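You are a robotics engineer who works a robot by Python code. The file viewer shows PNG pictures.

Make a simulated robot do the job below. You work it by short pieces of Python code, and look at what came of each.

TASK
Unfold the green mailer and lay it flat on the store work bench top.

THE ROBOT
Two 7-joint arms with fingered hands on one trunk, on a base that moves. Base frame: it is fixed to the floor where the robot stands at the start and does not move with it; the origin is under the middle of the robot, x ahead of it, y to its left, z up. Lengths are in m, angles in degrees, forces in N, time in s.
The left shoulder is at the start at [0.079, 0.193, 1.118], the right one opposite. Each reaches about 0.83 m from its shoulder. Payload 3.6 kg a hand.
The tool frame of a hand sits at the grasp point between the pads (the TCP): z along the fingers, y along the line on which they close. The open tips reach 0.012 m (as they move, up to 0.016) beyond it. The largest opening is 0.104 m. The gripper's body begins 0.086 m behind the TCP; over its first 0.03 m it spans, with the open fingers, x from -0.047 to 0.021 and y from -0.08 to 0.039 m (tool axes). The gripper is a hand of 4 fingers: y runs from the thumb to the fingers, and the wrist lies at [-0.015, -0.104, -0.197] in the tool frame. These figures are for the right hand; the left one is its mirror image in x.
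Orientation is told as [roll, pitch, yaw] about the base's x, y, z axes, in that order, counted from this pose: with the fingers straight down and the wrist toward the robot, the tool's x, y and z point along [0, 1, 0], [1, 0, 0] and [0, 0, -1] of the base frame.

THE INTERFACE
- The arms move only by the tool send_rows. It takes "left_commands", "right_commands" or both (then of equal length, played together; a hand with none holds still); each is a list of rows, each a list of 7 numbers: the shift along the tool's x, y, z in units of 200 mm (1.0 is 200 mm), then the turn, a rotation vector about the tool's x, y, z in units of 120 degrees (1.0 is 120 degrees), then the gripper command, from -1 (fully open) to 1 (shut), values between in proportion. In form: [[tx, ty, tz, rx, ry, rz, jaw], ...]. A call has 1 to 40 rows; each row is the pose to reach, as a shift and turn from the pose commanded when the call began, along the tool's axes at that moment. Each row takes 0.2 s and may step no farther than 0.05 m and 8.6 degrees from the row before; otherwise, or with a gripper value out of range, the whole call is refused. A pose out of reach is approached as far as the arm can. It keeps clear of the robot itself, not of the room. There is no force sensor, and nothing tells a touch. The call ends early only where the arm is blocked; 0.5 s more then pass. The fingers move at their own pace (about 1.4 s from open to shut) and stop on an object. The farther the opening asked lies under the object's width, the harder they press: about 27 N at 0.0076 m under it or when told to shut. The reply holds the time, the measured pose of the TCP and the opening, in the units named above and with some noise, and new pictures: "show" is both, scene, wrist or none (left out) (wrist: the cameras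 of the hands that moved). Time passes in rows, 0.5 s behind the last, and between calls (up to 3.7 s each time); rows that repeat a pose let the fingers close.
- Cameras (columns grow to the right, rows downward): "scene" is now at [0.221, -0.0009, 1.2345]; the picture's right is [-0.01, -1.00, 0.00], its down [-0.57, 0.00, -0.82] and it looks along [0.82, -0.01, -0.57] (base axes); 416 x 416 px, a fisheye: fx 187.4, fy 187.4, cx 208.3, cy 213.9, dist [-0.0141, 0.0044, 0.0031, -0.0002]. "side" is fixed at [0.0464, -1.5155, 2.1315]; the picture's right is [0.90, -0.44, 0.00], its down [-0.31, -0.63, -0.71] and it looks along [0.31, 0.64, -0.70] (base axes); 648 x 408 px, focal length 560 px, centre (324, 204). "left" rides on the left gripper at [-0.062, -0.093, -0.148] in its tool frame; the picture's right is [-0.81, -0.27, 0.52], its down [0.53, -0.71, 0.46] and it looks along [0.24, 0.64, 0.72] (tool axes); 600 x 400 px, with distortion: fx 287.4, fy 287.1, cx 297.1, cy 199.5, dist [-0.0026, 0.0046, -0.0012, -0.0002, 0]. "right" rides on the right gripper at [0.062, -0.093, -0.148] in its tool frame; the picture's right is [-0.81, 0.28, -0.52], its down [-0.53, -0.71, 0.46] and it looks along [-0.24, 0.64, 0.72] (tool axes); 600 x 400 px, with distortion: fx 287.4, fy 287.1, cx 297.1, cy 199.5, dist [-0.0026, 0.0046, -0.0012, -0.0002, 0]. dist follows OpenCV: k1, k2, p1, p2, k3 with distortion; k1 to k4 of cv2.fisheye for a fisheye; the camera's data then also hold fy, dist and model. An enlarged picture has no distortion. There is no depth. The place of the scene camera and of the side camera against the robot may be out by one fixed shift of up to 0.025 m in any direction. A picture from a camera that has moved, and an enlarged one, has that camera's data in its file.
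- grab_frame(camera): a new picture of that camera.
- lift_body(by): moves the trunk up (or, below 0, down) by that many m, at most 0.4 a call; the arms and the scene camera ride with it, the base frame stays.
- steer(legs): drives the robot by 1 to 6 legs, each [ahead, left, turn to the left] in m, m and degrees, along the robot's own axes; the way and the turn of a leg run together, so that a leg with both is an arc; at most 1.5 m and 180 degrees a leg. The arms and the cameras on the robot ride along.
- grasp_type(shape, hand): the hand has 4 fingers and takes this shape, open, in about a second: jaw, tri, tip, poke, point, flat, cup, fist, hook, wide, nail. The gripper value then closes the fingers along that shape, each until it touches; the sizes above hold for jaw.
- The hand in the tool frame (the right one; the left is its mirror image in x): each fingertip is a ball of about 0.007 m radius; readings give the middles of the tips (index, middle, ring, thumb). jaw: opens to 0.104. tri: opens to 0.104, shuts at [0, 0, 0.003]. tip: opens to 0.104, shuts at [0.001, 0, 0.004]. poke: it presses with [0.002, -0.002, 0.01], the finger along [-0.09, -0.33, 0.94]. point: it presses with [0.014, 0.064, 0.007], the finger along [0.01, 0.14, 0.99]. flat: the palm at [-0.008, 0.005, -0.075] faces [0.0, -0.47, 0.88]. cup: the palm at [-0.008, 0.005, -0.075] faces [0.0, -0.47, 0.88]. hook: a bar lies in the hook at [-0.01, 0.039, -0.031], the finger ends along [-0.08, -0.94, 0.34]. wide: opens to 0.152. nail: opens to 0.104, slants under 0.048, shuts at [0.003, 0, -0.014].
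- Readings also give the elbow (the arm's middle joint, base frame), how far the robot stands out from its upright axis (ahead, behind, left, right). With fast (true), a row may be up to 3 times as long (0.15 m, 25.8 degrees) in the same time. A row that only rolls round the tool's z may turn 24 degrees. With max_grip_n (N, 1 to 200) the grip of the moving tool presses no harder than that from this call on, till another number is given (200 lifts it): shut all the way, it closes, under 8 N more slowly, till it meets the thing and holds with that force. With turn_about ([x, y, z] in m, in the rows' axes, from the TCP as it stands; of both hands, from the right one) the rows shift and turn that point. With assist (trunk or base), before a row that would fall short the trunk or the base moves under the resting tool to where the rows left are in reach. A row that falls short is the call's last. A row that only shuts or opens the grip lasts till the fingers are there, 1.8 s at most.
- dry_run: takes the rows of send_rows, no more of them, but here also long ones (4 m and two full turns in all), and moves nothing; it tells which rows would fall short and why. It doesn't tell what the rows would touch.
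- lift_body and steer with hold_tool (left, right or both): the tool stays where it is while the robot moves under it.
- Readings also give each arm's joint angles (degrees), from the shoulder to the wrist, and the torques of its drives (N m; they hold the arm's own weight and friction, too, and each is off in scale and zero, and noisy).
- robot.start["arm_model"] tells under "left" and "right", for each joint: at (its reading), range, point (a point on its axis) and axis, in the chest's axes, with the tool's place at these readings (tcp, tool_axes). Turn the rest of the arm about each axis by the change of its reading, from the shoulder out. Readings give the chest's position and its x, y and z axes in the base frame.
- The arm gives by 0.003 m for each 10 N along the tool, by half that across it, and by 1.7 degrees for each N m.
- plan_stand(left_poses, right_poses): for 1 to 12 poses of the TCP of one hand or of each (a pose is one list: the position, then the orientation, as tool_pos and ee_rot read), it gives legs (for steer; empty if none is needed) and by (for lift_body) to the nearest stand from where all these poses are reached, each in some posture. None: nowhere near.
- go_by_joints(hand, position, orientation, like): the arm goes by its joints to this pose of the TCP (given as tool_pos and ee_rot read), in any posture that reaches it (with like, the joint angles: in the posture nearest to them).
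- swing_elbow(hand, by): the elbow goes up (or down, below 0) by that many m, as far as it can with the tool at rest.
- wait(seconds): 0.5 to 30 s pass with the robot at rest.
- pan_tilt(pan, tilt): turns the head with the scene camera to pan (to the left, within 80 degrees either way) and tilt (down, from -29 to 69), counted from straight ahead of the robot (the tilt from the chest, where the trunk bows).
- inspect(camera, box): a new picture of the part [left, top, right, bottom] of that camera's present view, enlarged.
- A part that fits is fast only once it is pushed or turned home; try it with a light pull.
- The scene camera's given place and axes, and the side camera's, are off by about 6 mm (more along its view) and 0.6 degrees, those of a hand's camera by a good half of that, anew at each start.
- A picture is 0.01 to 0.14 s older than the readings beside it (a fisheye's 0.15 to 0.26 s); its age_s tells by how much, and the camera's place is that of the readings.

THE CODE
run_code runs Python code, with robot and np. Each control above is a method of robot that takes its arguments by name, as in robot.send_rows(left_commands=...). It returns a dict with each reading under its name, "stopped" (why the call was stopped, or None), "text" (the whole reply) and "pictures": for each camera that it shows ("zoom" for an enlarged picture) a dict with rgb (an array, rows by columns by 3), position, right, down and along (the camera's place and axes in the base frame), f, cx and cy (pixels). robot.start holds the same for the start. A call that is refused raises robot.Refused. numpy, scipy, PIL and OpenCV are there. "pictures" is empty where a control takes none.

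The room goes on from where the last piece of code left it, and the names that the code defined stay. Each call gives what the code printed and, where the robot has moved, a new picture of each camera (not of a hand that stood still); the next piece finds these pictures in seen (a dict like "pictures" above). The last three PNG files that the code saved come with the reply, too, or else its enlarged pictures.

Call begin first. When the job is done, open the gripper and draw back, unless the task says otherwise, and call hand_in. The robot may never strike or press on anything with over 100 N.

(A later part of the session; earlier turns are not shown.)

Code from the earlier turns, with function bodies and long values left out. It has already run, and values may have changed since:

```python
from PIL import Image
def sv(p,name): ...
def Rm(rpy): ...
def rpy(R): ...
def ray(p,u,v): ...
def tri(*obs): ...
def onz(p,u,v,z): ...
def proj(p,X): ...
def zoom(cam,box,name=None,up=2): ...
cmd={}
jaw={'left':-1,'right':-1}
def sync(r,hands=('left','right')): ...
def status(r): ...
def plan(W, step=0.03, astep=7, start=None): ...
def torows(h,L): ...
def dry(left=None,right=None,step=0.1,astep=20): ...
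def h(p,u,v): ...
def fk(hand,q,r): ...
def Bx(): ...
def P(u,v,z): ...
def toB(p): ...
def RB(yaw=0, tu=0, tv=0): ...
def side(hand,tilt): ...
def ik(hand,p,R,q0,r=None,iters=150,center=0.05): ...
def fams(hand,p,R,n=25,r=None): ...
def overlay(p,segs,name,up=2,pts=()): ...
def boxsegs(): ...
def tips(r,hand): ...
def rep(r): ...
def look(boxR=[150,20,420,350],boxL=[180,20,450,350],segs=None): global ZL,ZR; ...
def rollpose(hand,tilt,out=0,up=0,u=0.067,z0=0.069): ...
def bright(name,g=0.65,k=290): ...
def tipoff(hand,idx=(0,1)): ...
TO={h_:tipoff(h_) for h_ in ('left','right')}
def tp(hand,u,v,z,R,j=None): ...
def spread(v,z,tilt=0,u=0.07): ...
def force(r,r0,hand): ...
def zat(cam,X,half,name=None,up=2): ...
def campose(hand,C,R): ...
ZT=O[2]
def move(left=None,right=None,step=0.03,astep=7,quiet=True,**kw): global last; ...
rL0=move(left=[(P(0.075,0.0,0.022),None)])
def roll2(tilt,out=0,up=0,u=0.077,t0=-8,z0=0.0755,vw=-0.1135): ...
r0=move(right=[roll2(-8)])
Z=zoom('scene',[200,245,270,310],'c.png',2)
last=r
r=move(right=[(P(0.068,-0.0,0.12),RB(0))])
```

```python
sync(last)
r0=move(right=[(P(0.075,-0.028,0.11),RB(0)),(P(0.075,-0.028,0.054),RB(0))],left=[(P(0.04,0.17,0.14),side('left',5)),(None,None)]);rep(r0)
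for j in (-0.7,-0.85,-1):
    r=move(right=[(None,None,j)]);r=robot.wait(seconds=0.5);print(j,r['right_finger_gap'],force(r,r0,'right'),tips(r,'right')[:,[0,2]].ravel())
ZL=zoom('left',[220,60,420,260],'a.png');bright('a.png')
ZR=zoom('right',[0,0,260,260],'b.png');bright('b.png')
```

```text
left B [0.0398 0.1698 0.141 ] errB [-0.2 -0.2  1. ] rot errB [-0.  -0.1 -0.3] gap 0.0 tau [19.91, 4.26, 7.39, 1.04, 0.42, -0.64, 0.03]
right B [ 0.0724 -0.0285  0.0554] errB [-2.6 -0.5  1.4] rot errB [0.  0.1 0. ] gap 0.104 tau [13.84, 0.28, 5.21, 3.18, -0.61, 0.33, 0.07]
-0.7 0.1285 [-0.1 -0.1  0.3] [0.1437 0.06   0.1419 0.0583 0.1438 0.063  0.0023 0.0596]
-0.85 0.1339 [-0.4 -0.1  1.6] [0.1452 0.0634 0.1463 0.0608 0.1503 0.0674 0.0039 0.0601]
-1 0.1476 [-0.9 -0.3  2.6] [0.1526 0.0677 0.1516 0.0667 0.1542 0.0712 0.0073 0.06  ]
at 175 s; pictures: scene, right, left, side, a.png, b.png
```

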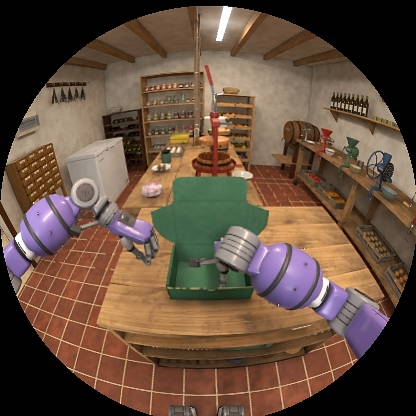

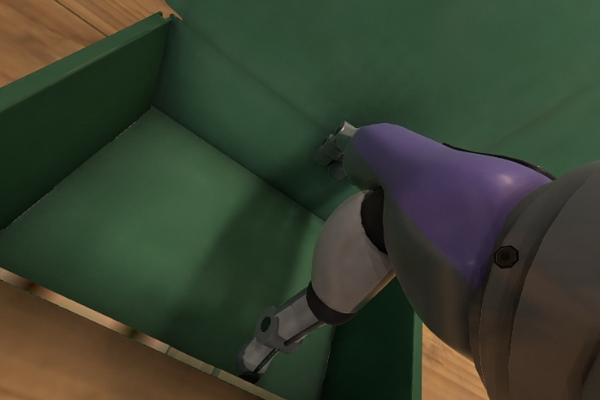

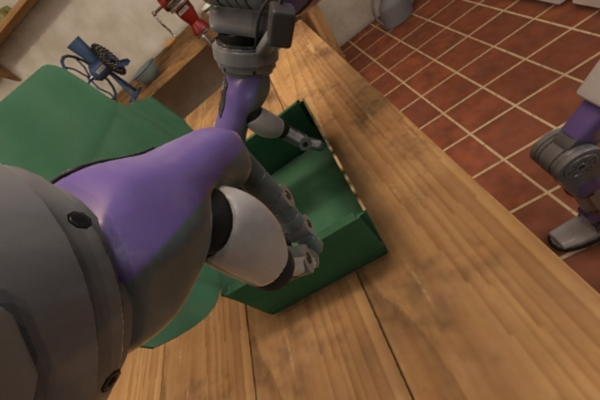

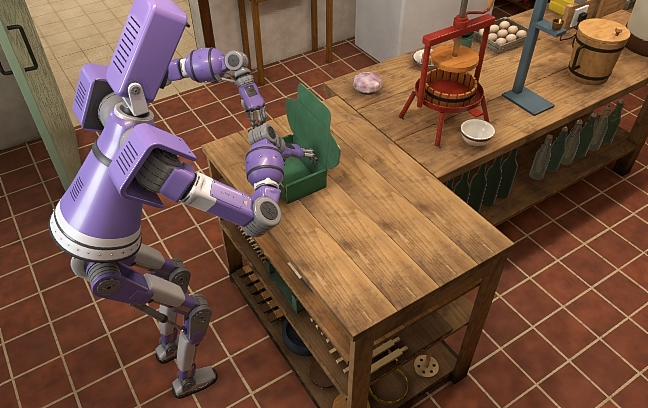

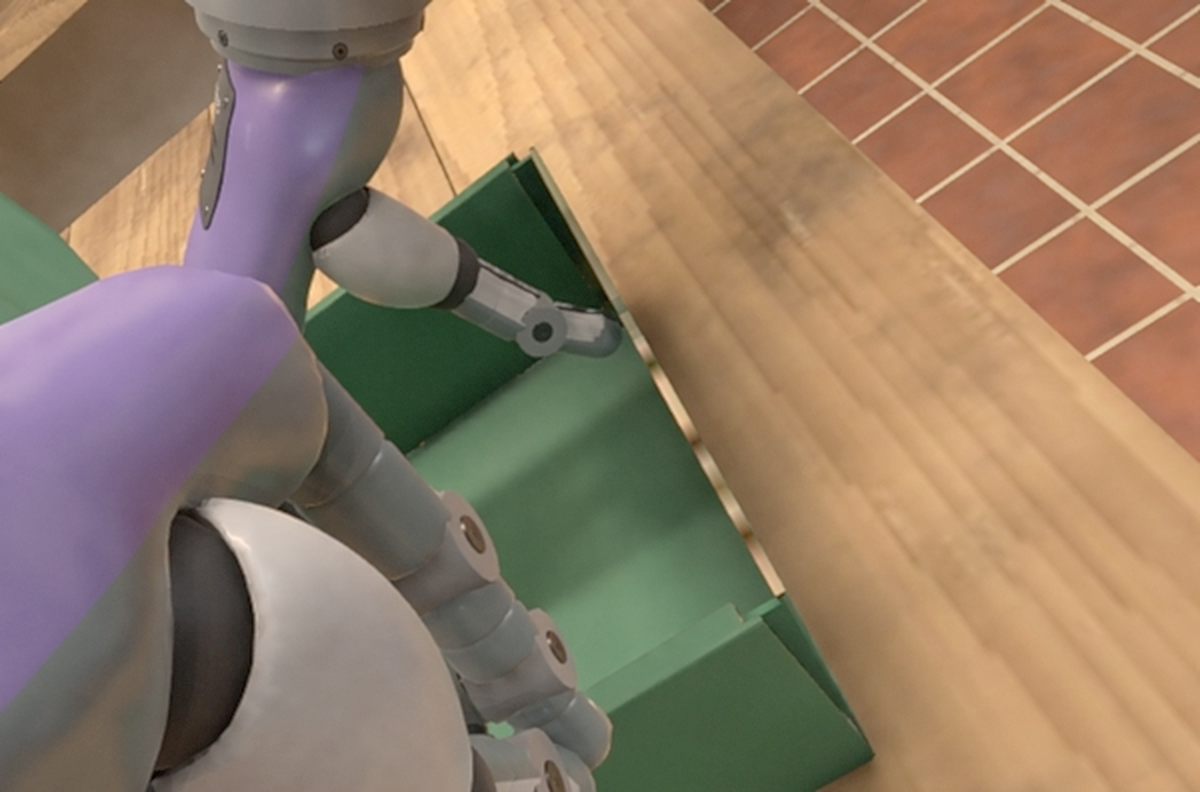

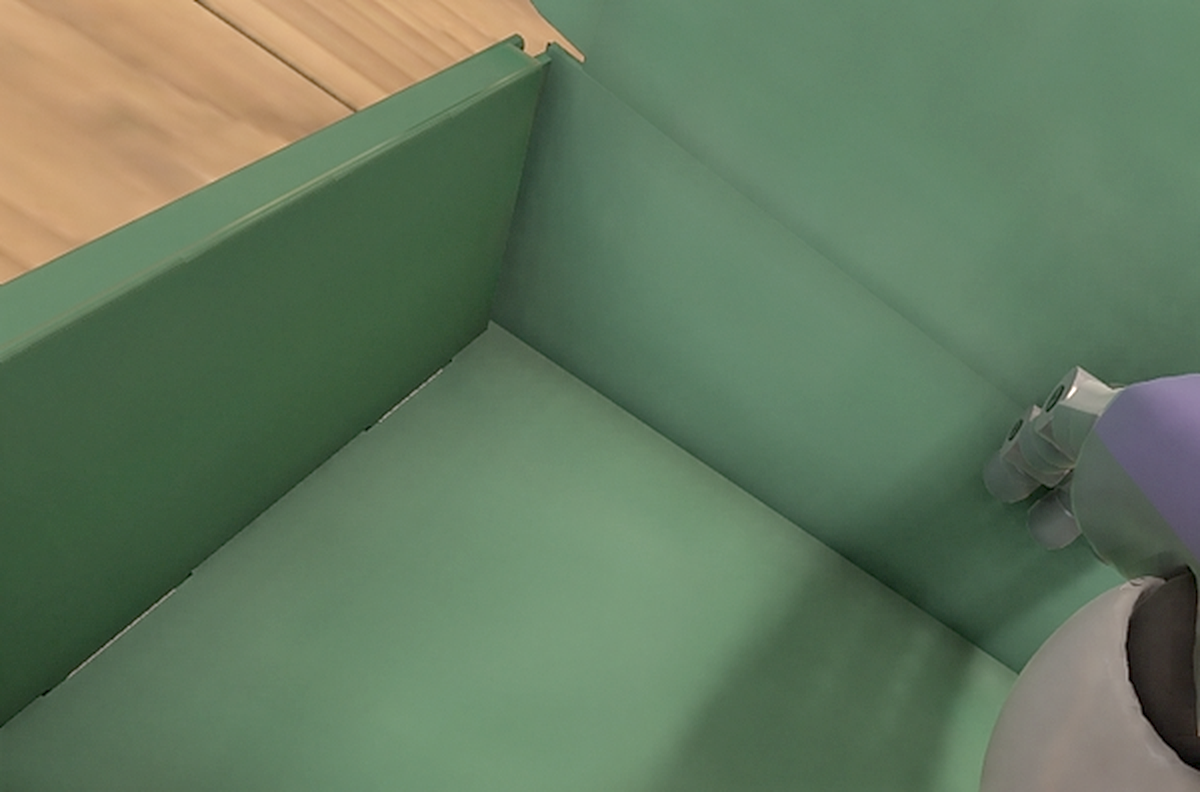

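```python
ZA=zoom('right',[0,170,75,230],'a.png');bright('a.png',0.6,330)
ZB=zoom('right',[95,95,165,150],'b.png');bright('b.png',0.6,330)
ZC=zoom('right',[120,0,200,50],'c.png');bright('c.png',0.6,330)
```

```text
at 175 s; pictures: a.png, b.png, c.png
```

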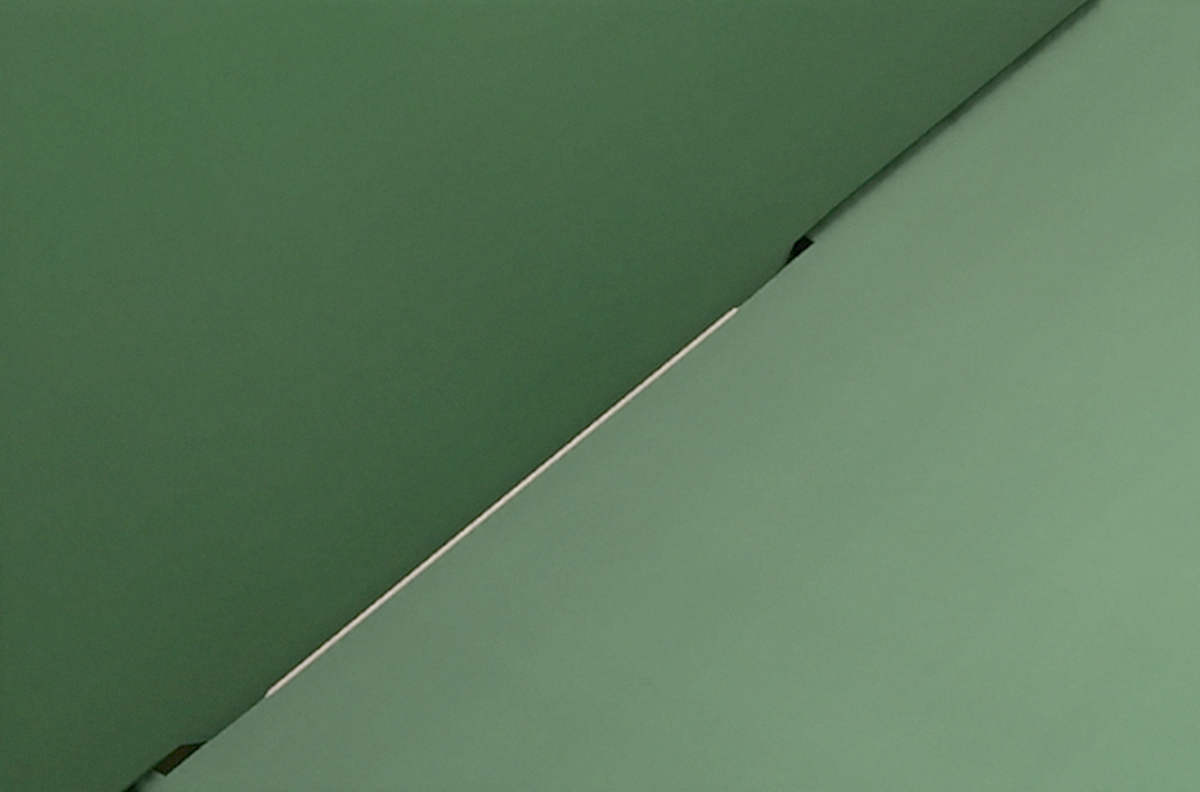

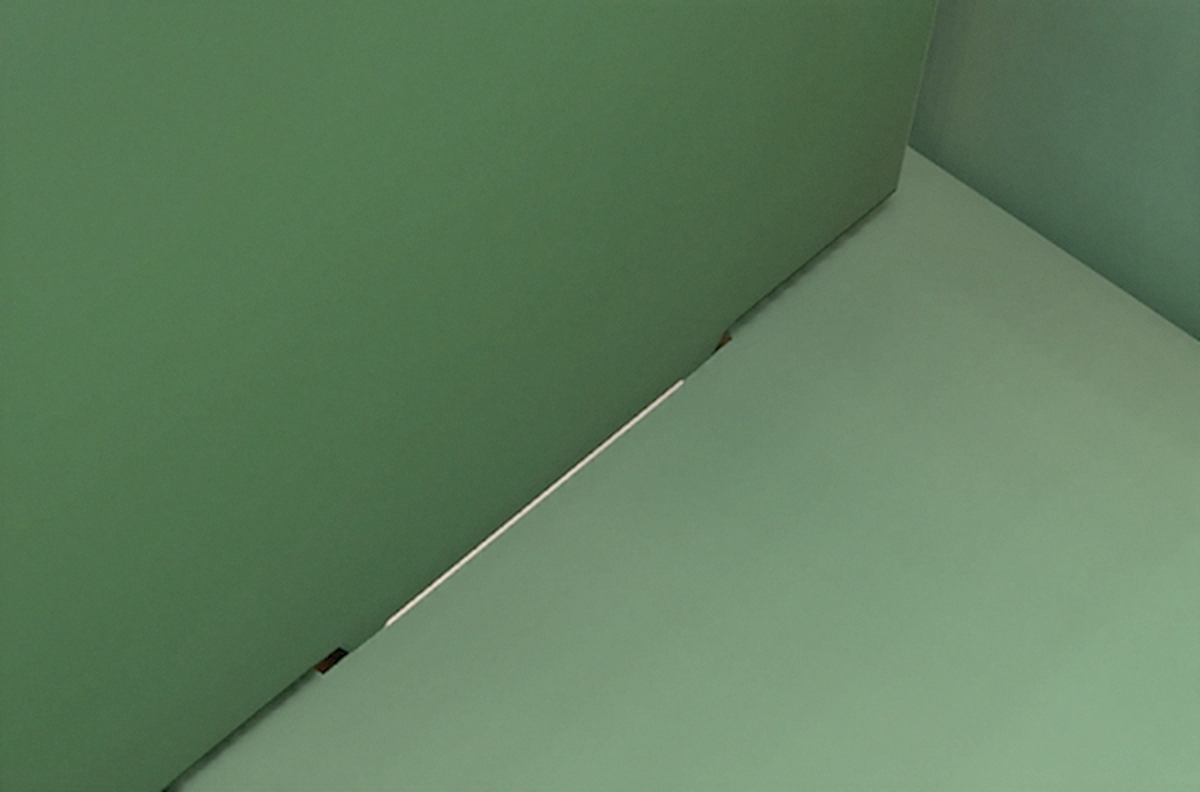

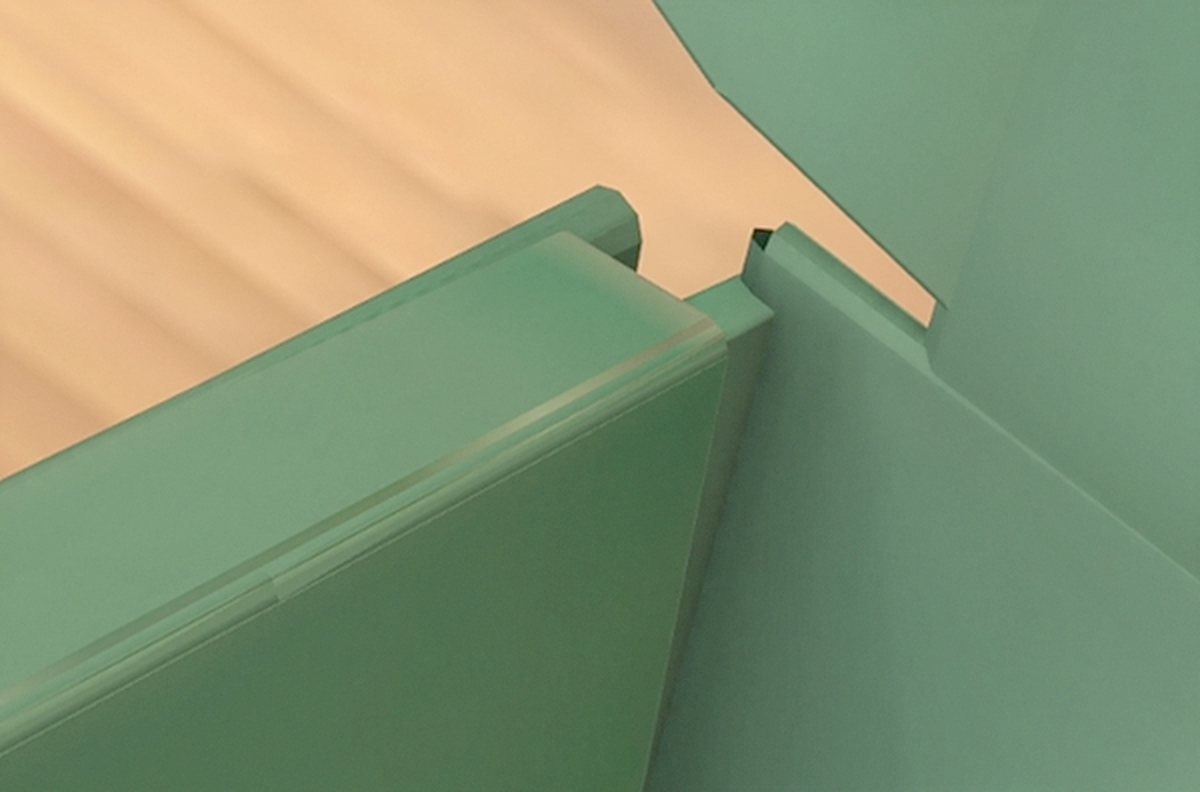

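```python
def tabsL(n1='a.png',n2='b.png'):
    global ZA,ZB
    ZA=zoom('right',[95,95,165,150],n1);bright(n1,0.6,330)
    ZB=zoom('right',[120,0,200,50],n2);bright(n2,0.6,330)
r=move(right=[(None,None,-0.5)]);r=robot.wait(seconds=0.8);print(r['right_finger_gap'],tips(r,'right')[:,[0,2]].ravel(),toB(r['right_tool_pos']))
tabsL()
```

```text
0.1157 [0.1363 0.0562 0.1355 0.0547 0.1377 0.0592 0.009  0.0565] [ 0.0722 -0.0283  0.0556]
at 177 s; pictures: scene, right, side, a.png, b.png
```

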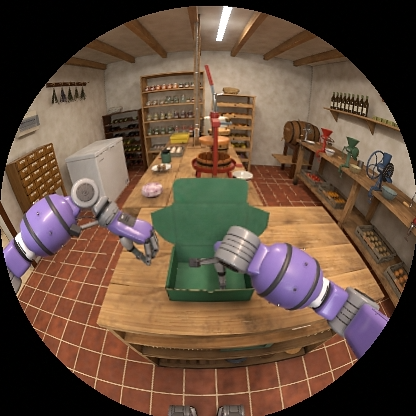

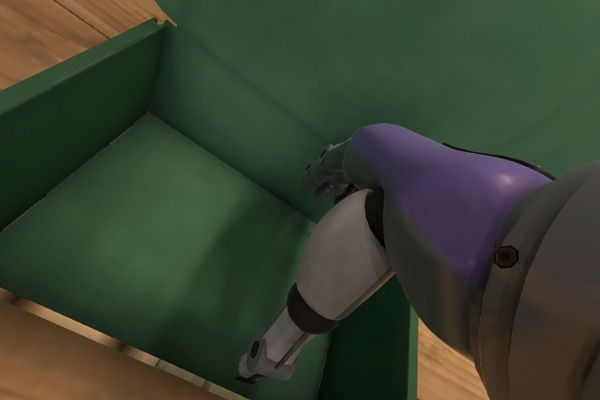

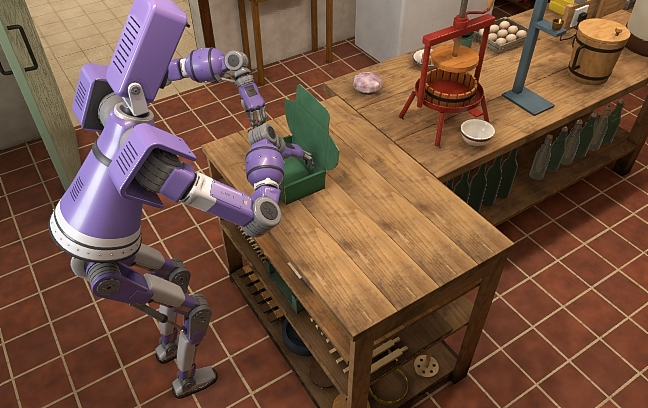

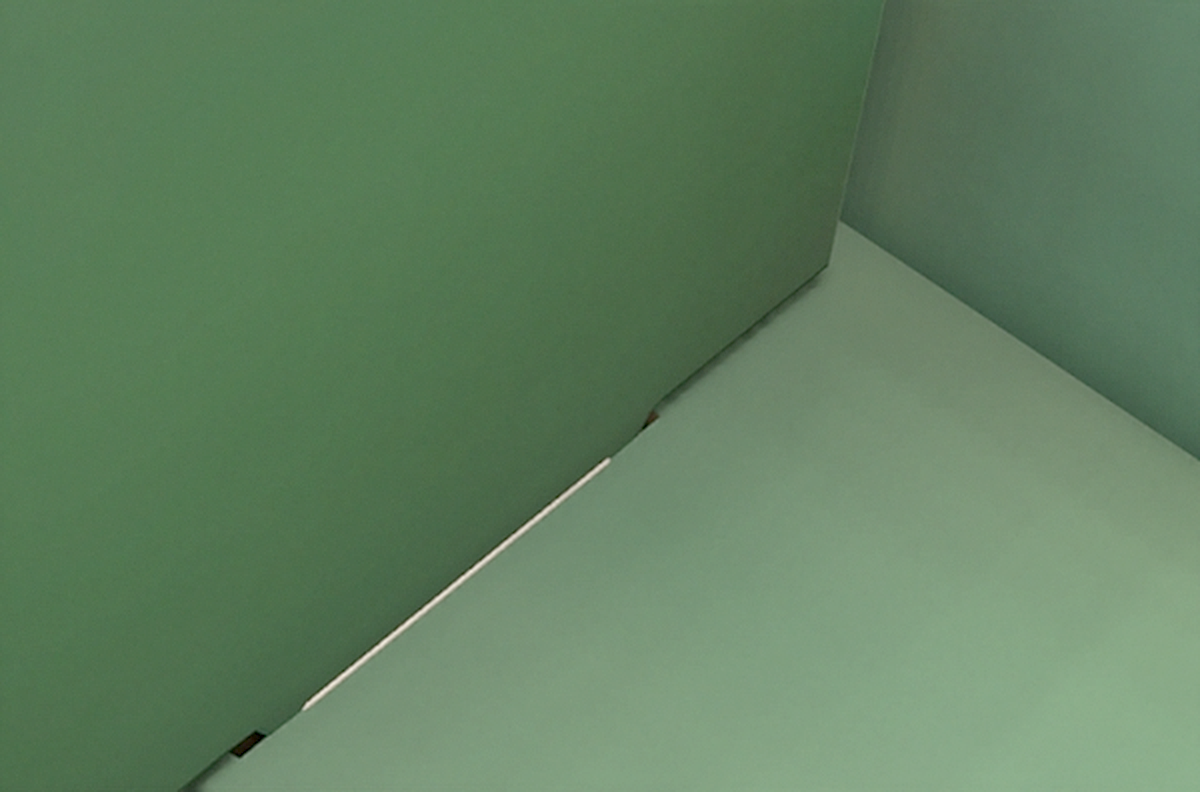

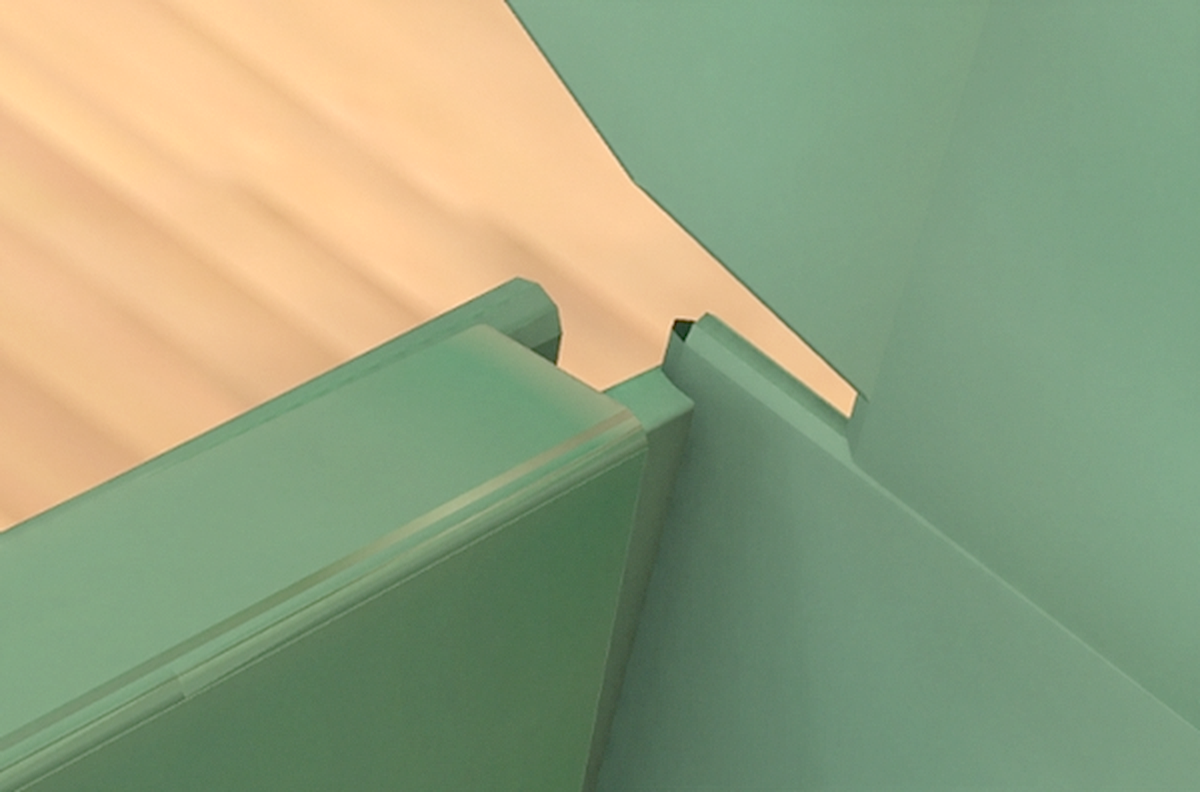

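```python
r=move(right=[(None,None,-0.3)])
r=move(right=[(P(0.072,-0.028,0.125),None),(P(-0.03,-0.06,0.15),RB(0))],left=[(None,None),(P(0.02,0.16,0.16),side('left',42))]);sync(r)
ims=[]
for shp,j in (('tri',0.2),('tri',-1),('jaw',0.2),('flat',-1)):
    r=robot.grasp_type(shape=shp,hand='right');jaw['right']=-1;last=r;sync(r)
    if j!=-1: r=move(right=[(None,None,j)])
    print(shp,j,r['right_fingertips'])
    Zs=zat('left',cmd['right'][0]+cmd['right'][1]@np.array([0,0.03,-0.04]),110)
    T=lambda x,y,z:cmd['right'][0]+cmd['right'][1]@np.array([x,y,z])
    overlay(Zs,[(T(0.006,y,0.02),T(0.006,y,-0.08)) for y in (0,0.03,0.06)]+[(T(0.006,-0.03,z),T(0.006,0.09,z)) for z in (0,-0.03,-0.06)],'t.png',1)
    ims.append(np.array(Image.open('t.png')))
Image.fromarray(np.vstack([np.hstack(ims[:2]),np.hstack(ims[2:])])).save('a.png');bright('a.png')
import os;os.remove('t.png')
```

```text
tri 0.2 [[0.0084, 0.028, 0.0045], [-0.0094, 0.0272, 0.0035], [-0.025, -0.007, -0.0543], [-0.0002, -0.0285, 0.0025]]
tri -1 [[0.0093, 0.0547, 0.0039], [-0.0095, 0.0577, 0.0037], [-0.025, -0.007, -0.0543], [0.0, -0.0577, 0.0016]]
jaw 0.2 [[0.006, 0.0287, 0.0042], [-0.0117, 0.0283, 0.0039], [-0.0264, 0.0292, 0.0004], [-0.0001, -0.0285, 0.0029]]
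flat -1 [[0.0106, 0.0911, -0.0189], [-0.01, 0.0989, -0.0122], [-0.0322, 0.0933, -0.0199], [0.0457, 0.0542, -0.0475]]
at 187 s; pictures: scene, right, left, side, a.png
```

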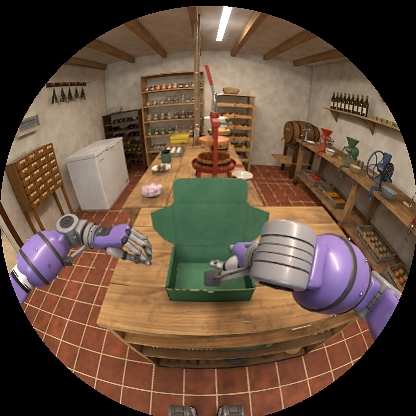

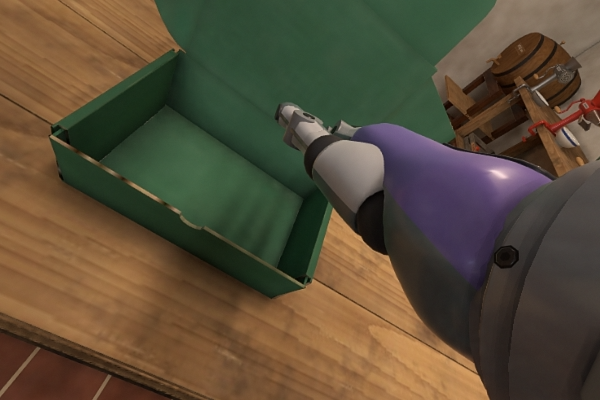

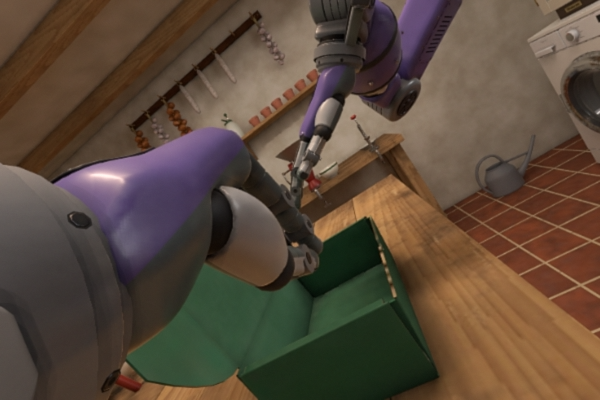

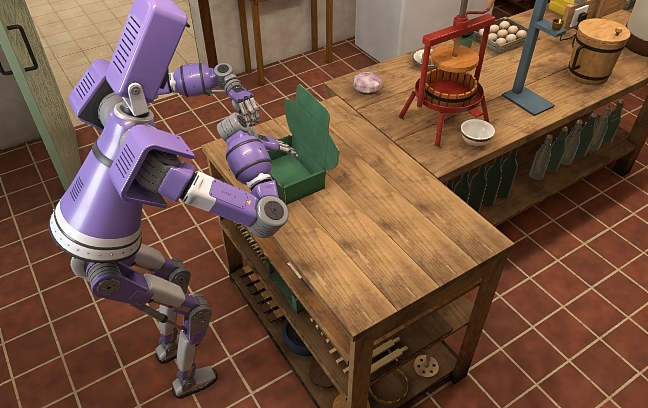

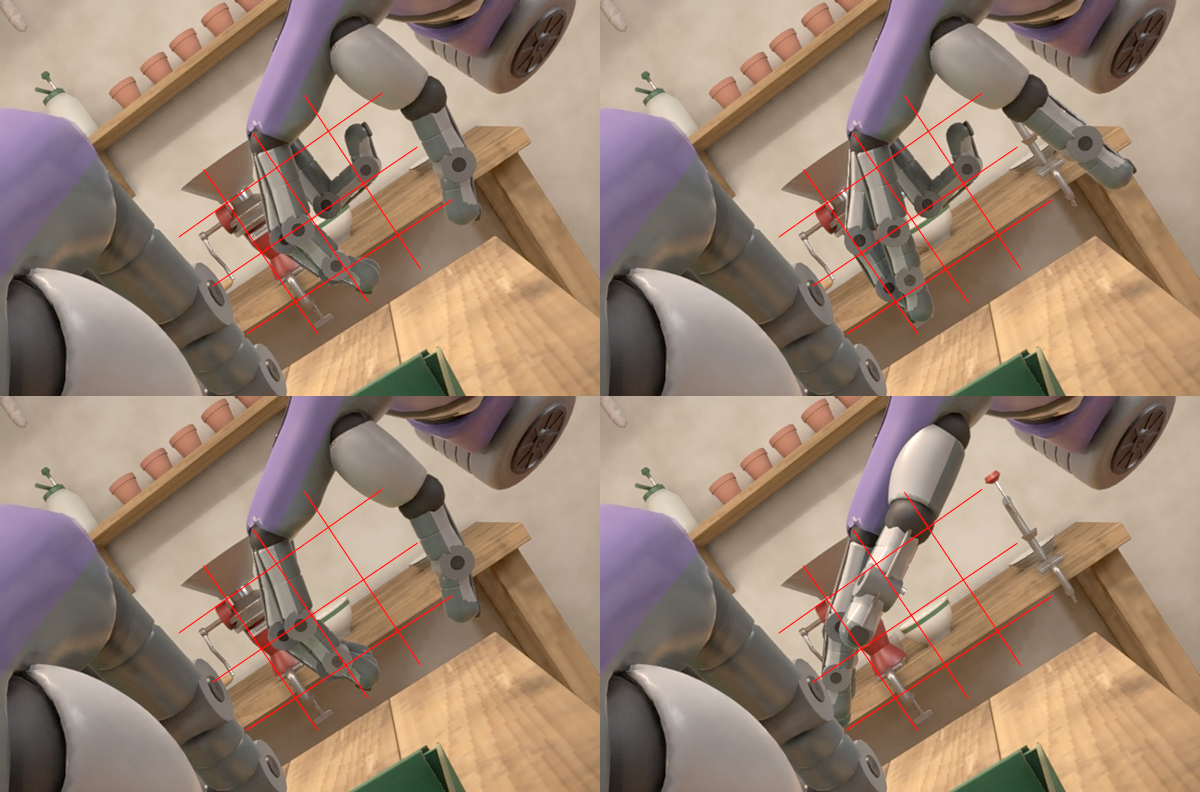

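```python
r=robot.grasp_type(shape='tri',hand='right');jaw['right']=-1;last=r;sync(r)
def hover():
    r=move(left=[(P(0.055,0.125,0.135),side('left',0))],right=[(P(0.055,-0.13,0.135),side('right',0))]);sync(r);return r
r=move(right=[(P(0.0,-0.12,0.15),RB(50))]);r=hover()
ZR=zoom('right',[150,60,390,300]);ZL=zoom('left',[210,60,450,300])
overlay(ZR,[],'a.png');overlay(ZL,[],'b.png')
```

```text
at 192 s; pictures: scene, right, left, side, a.png, b.png
```

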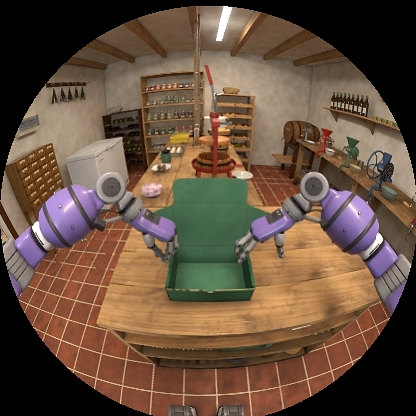

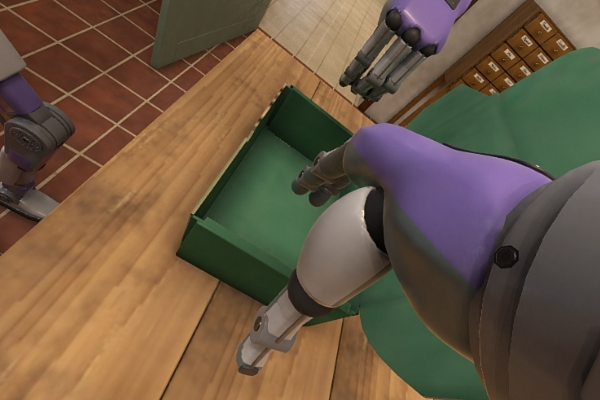

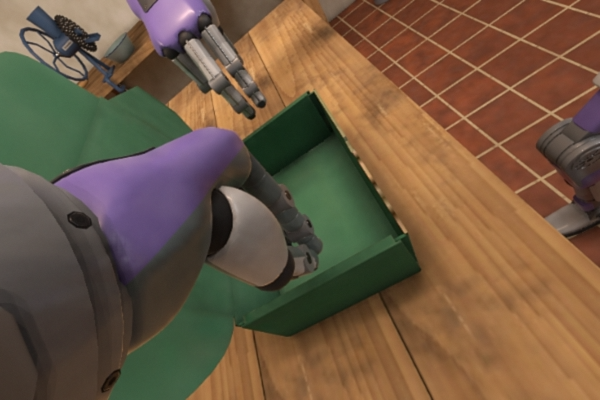

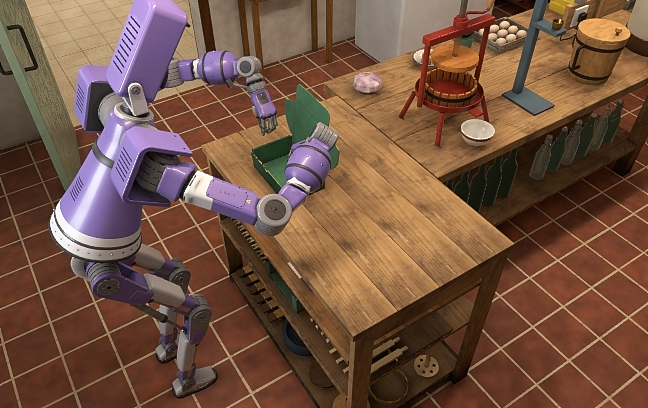

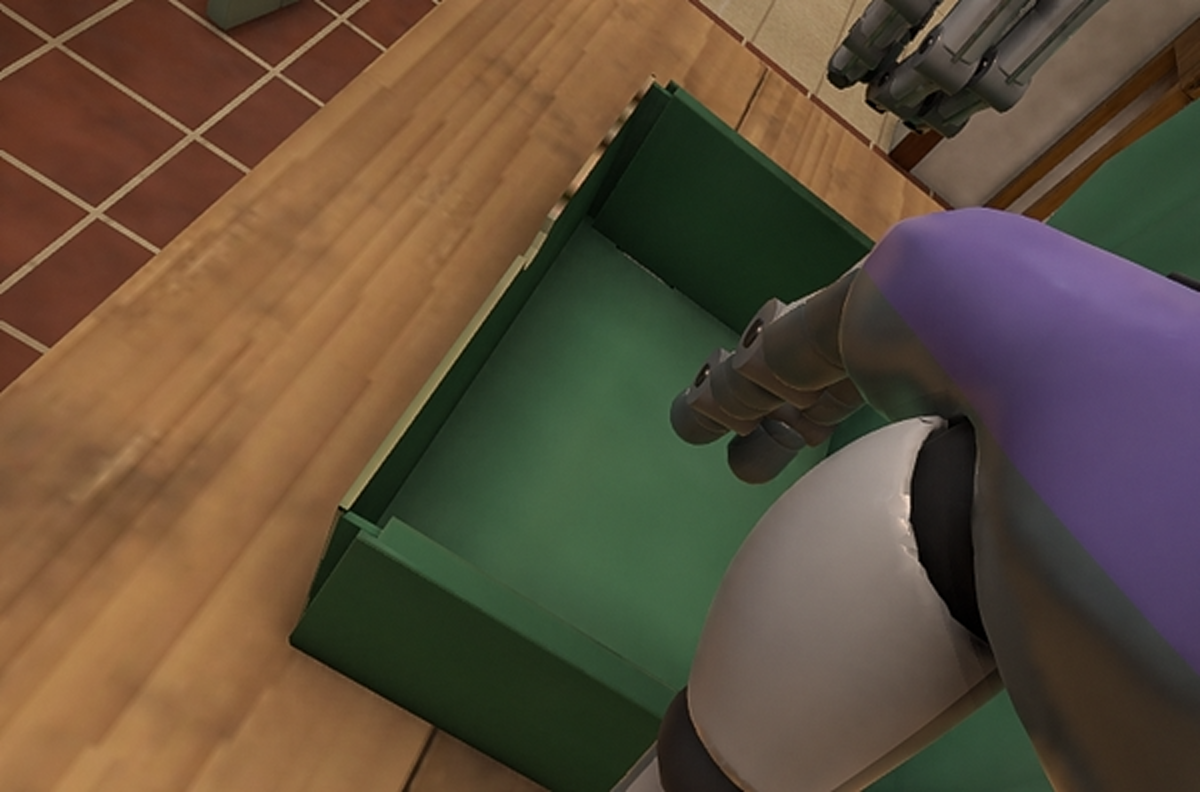

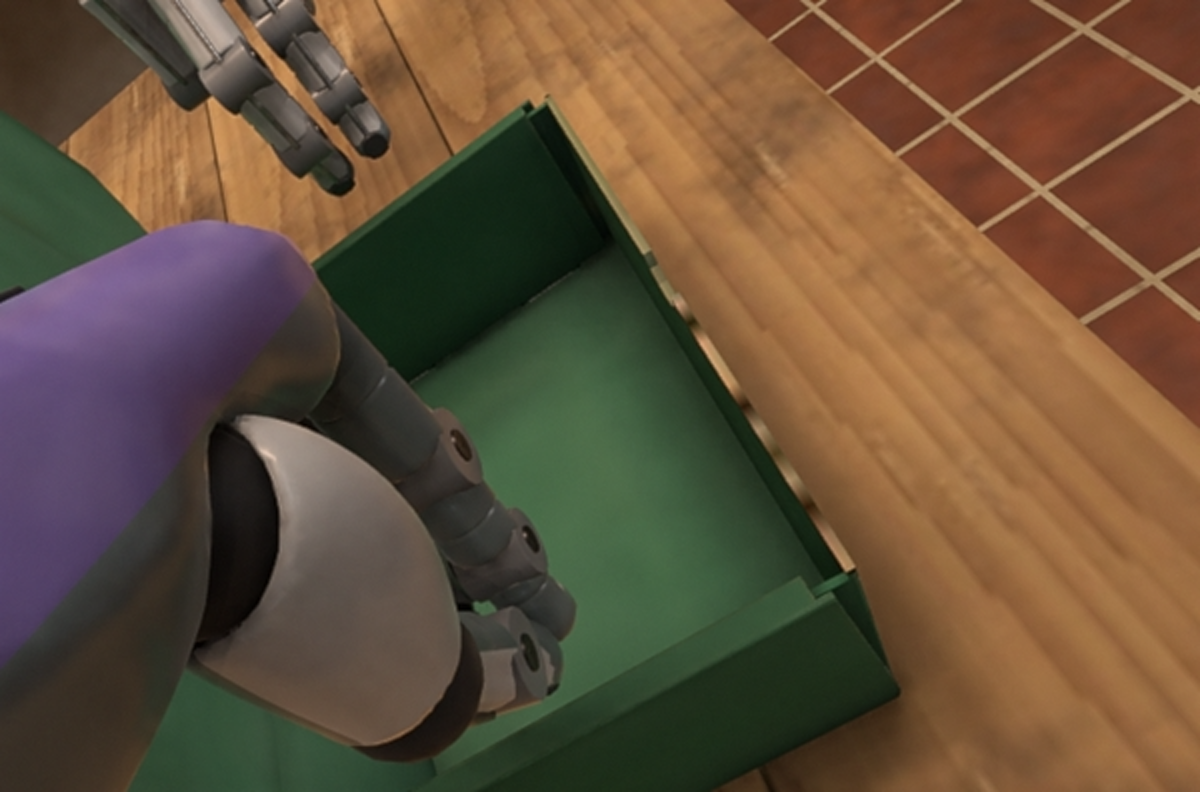

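```python
a=tri(h(ZR,360,535),h(ZL,528,101));b=tri(h(ZR,671,82),h(ZL,833,596));print(toB(a[0]),a[1],toB(b[0]),b[1])
mid=(a[0]+b[0])/2;d=b[0]-a[0];yaw=np.degrees(np.arctan2(-d[0],d[1]));print(mid,yaw)
O=np.array([mid[0],mid[1],ZT]);YAW=yaw
r=move(left=[(P(0.07,-0.015,0.12),side('left',5))],right=[(P(0.07,-0.15,0.135),side('right',3))])
rL0=move(left=[(P(0.07,-0.015,0.022),None)]);sync(rL0)
TO['right']=tipoff('right',(0,));Rr_=side('right',3)
r0=move(right=[tp('right',0.065,-0.098,0.10,Rr_),tp('right',0.065,-0.098,0.070,Rr_)]);rep(r0);print(tips(r0,'right'))
r=move(left=[(P(0.070,-0.007,-0.005),None)],step=0.005);print('L',force(r,rL0,'left'))
for v,z in ((0.104,0.070),(0.109,0.070),(0.114,0.071),(0.117,0.074),(0.119,0.077)):
    r=move(right=[tp('right',0.065,-v,z,Rr_)],step=0.002);F=force(r,r0,'right');print(v,z,F,'L',force(r,rL0,'left'),tips(r,'right')[:2,1:].ravel())
def viewR():
    global ZL,ZR,Z
    ZL=zoom('left',[190,0,410,190],'a.png');bright('a.png')
    ZR=zoom('right',[170,110,350,250],'b.png');bright('b.png')
    Z=zoom('scene',[200,240,270,310],'c.png',2)
viewR()
```

```text
[-0.0076 -0.1135  0.073 ] [0.0017, 0.0017] [-0.004   0.1238  0.076 ] [0.0013, 0.0013]
[ 0.49265 -0.1311   0.895  ] 5.92684793596732
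left B [ 0.0711 -0.0149  0.0233] errB [ 0.4 -0.1  0.3] rot errB [-0.  -0.1  0. ] gap 0.0 tau [22.99, 0.18, 5.96, 1.98, 0.36, -0.64, 0.02]
right B [ 0.0743 -0.1583  0.0733] errB [ 0.2 -2.2  2.6] rot errB [ 0.3  0.4 -0.1] gap 0.0983 tau [14.5, 4.48, 6.34, 2.36, 0.66, 0.27, 0.07]
[[ 0.0653 -0.1002  0.073 ]
 [ 0.0835 -0.0987  0.073 ]
 [ 0.0998 -0.1688  0.1281]
 [ 0.074  -0.2181  0.0684]]
L [ -3.8   1.5 -37.1]
0.104 0.07 [-0.1 -1.3  0.7] L [ -2.8   0.8 -36.7] [-0.1036  0.0714 -0.1032  0.0705]
0.109 0.07 [ 0.3 -7.   0.6] L [ -3.3   2.2 -36.2] [-0.1075  0.0741 -0.1058  0.0715]
0.114 0.071 [ -0.1 -13.9   0. ] L [ -3.5   3.1 -35.6] [-0.1069  0.0765 -0.1053  0.0742]
0.117 0.074 [ -0.  -14.7   3.9] L [ -4.3   5.6 -34.7] [-0.1094  0.0772 -0.1079  0.0762]
0.119 0.077 [ -0.1 -15.6   4.6] L [ -5.3   7.7 -34.3] [-0.1121  0.0775 -0.1122  0.0759]
at 203 s; pictures: scene, right, left, side, a.png, b.png, c.png
```

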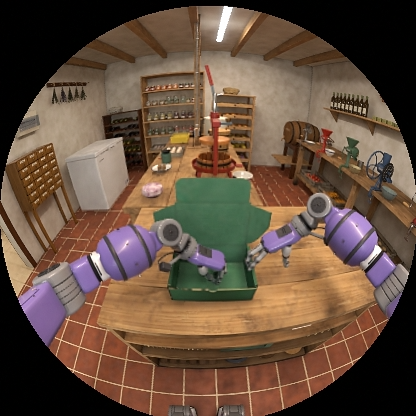

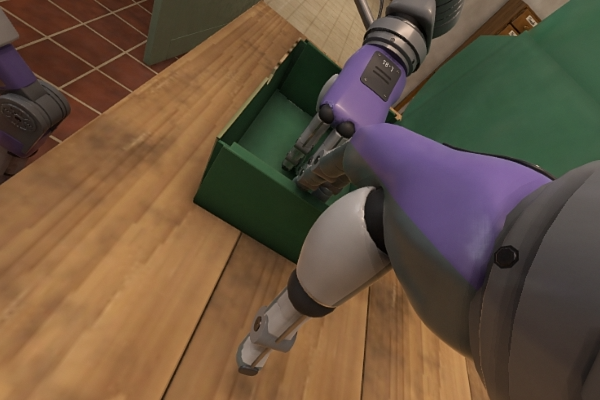

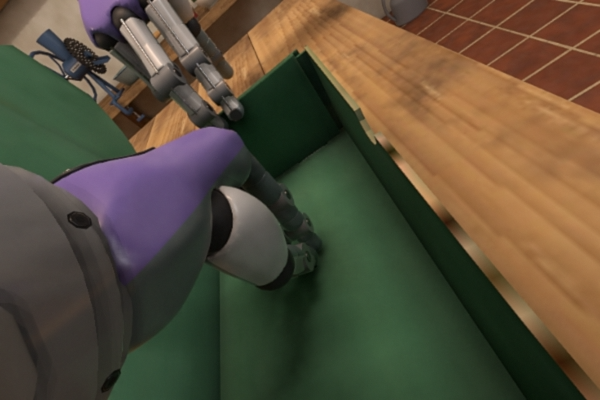

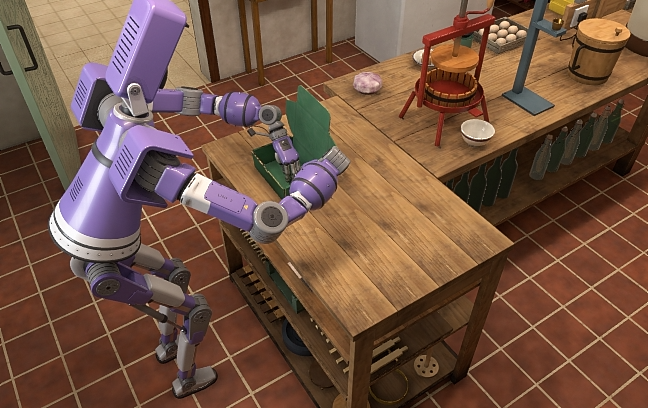

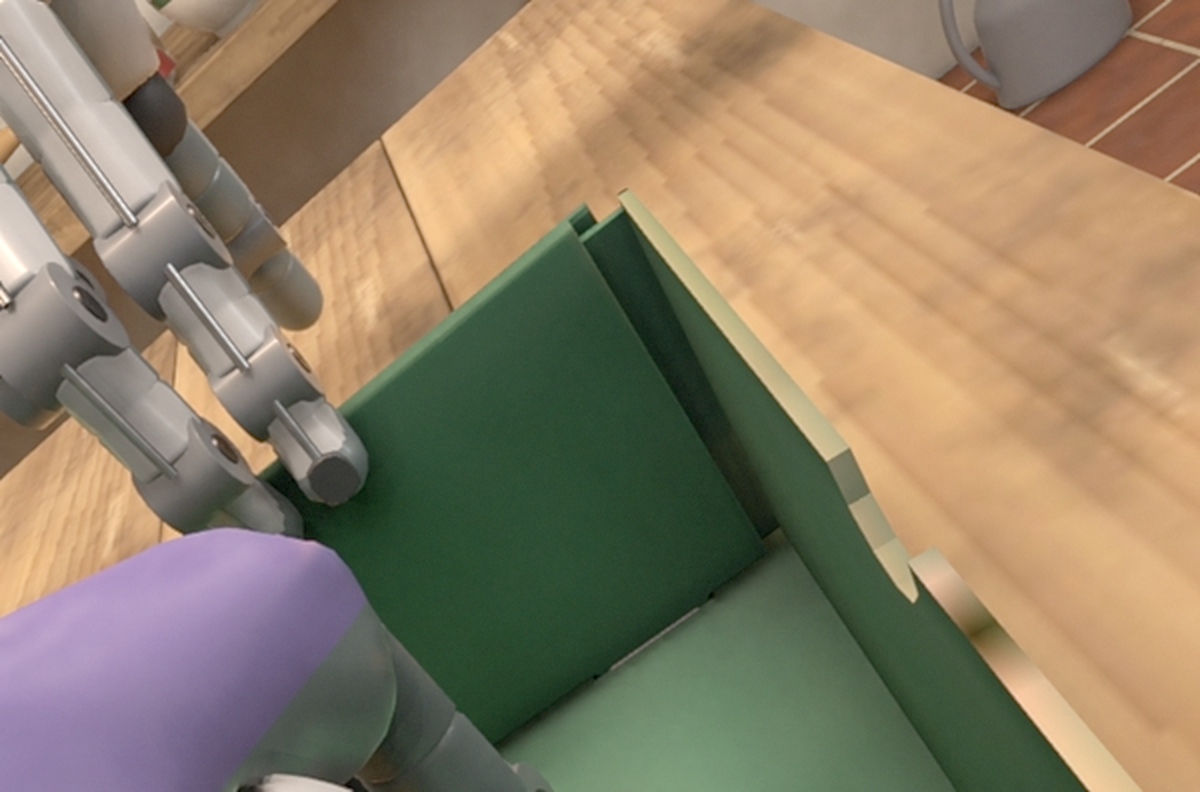

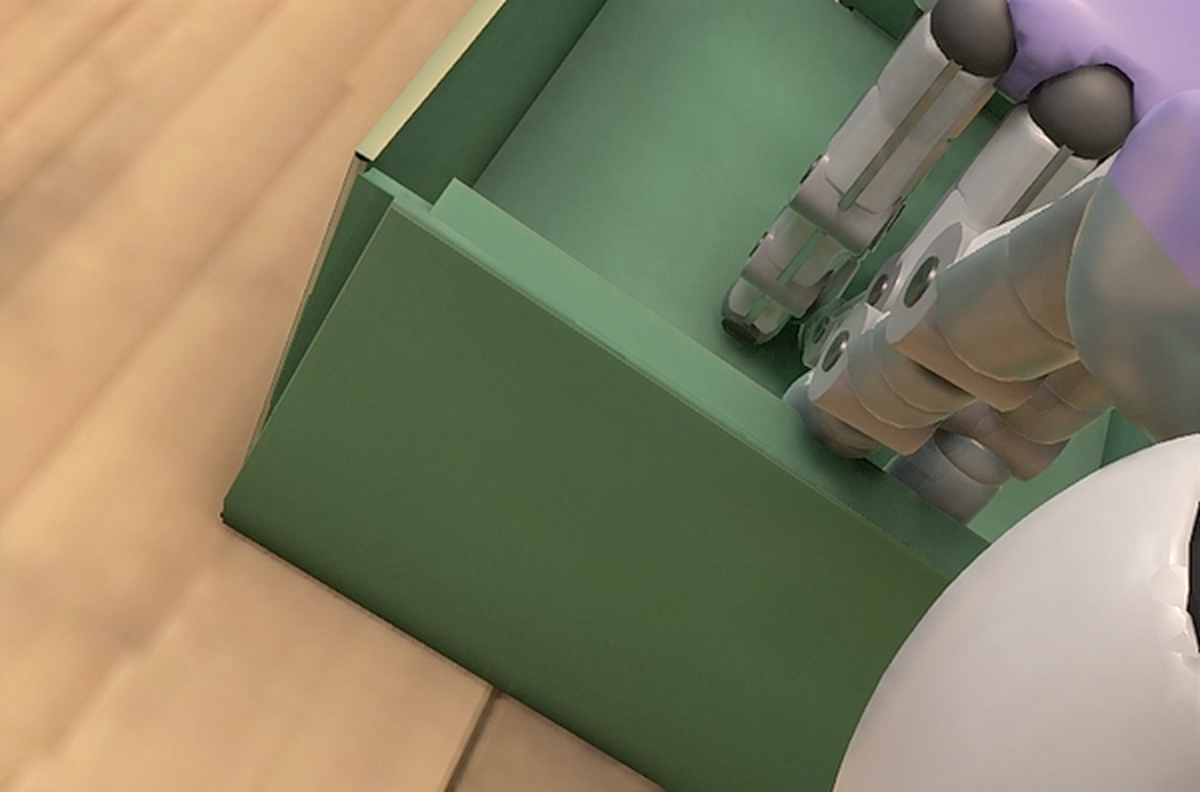

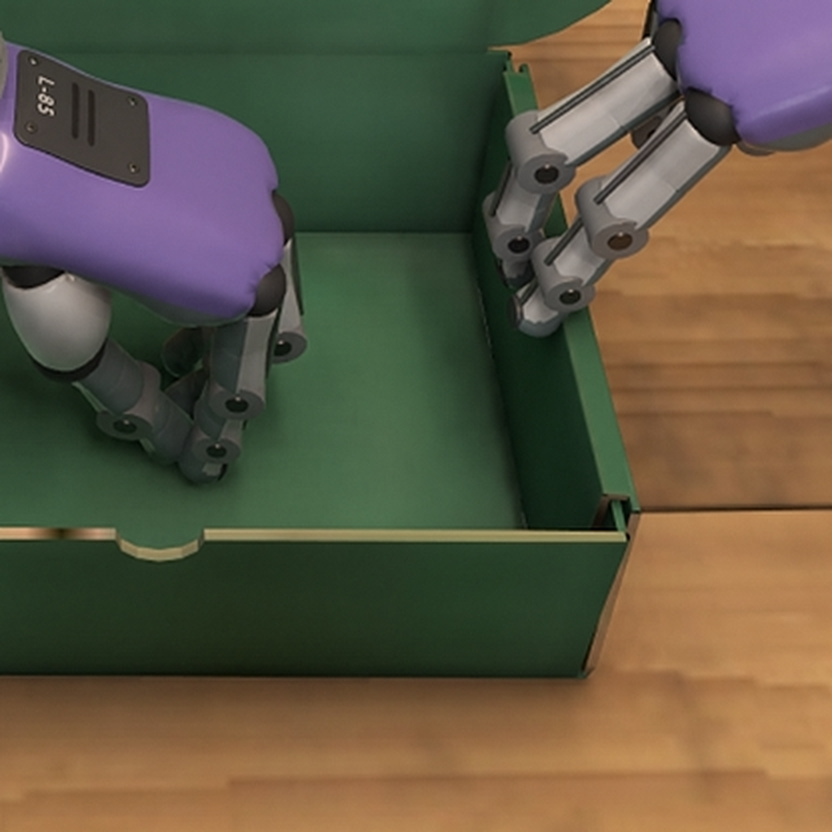

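```python
ZA=zoom('left',[290,125,360,175],'a.png');bright('a.png',0.6,330)
ZB=zoom('left',[275,35,335,75],'b.png');bright('b.png',0.6,330)
ZC=zat('scene',P(0.0,-0.12,0.075),12,'c.png');bright('c.png',0.6,330)
```

```text
at 203 s; pictures: a.png, b.png, c.png
```

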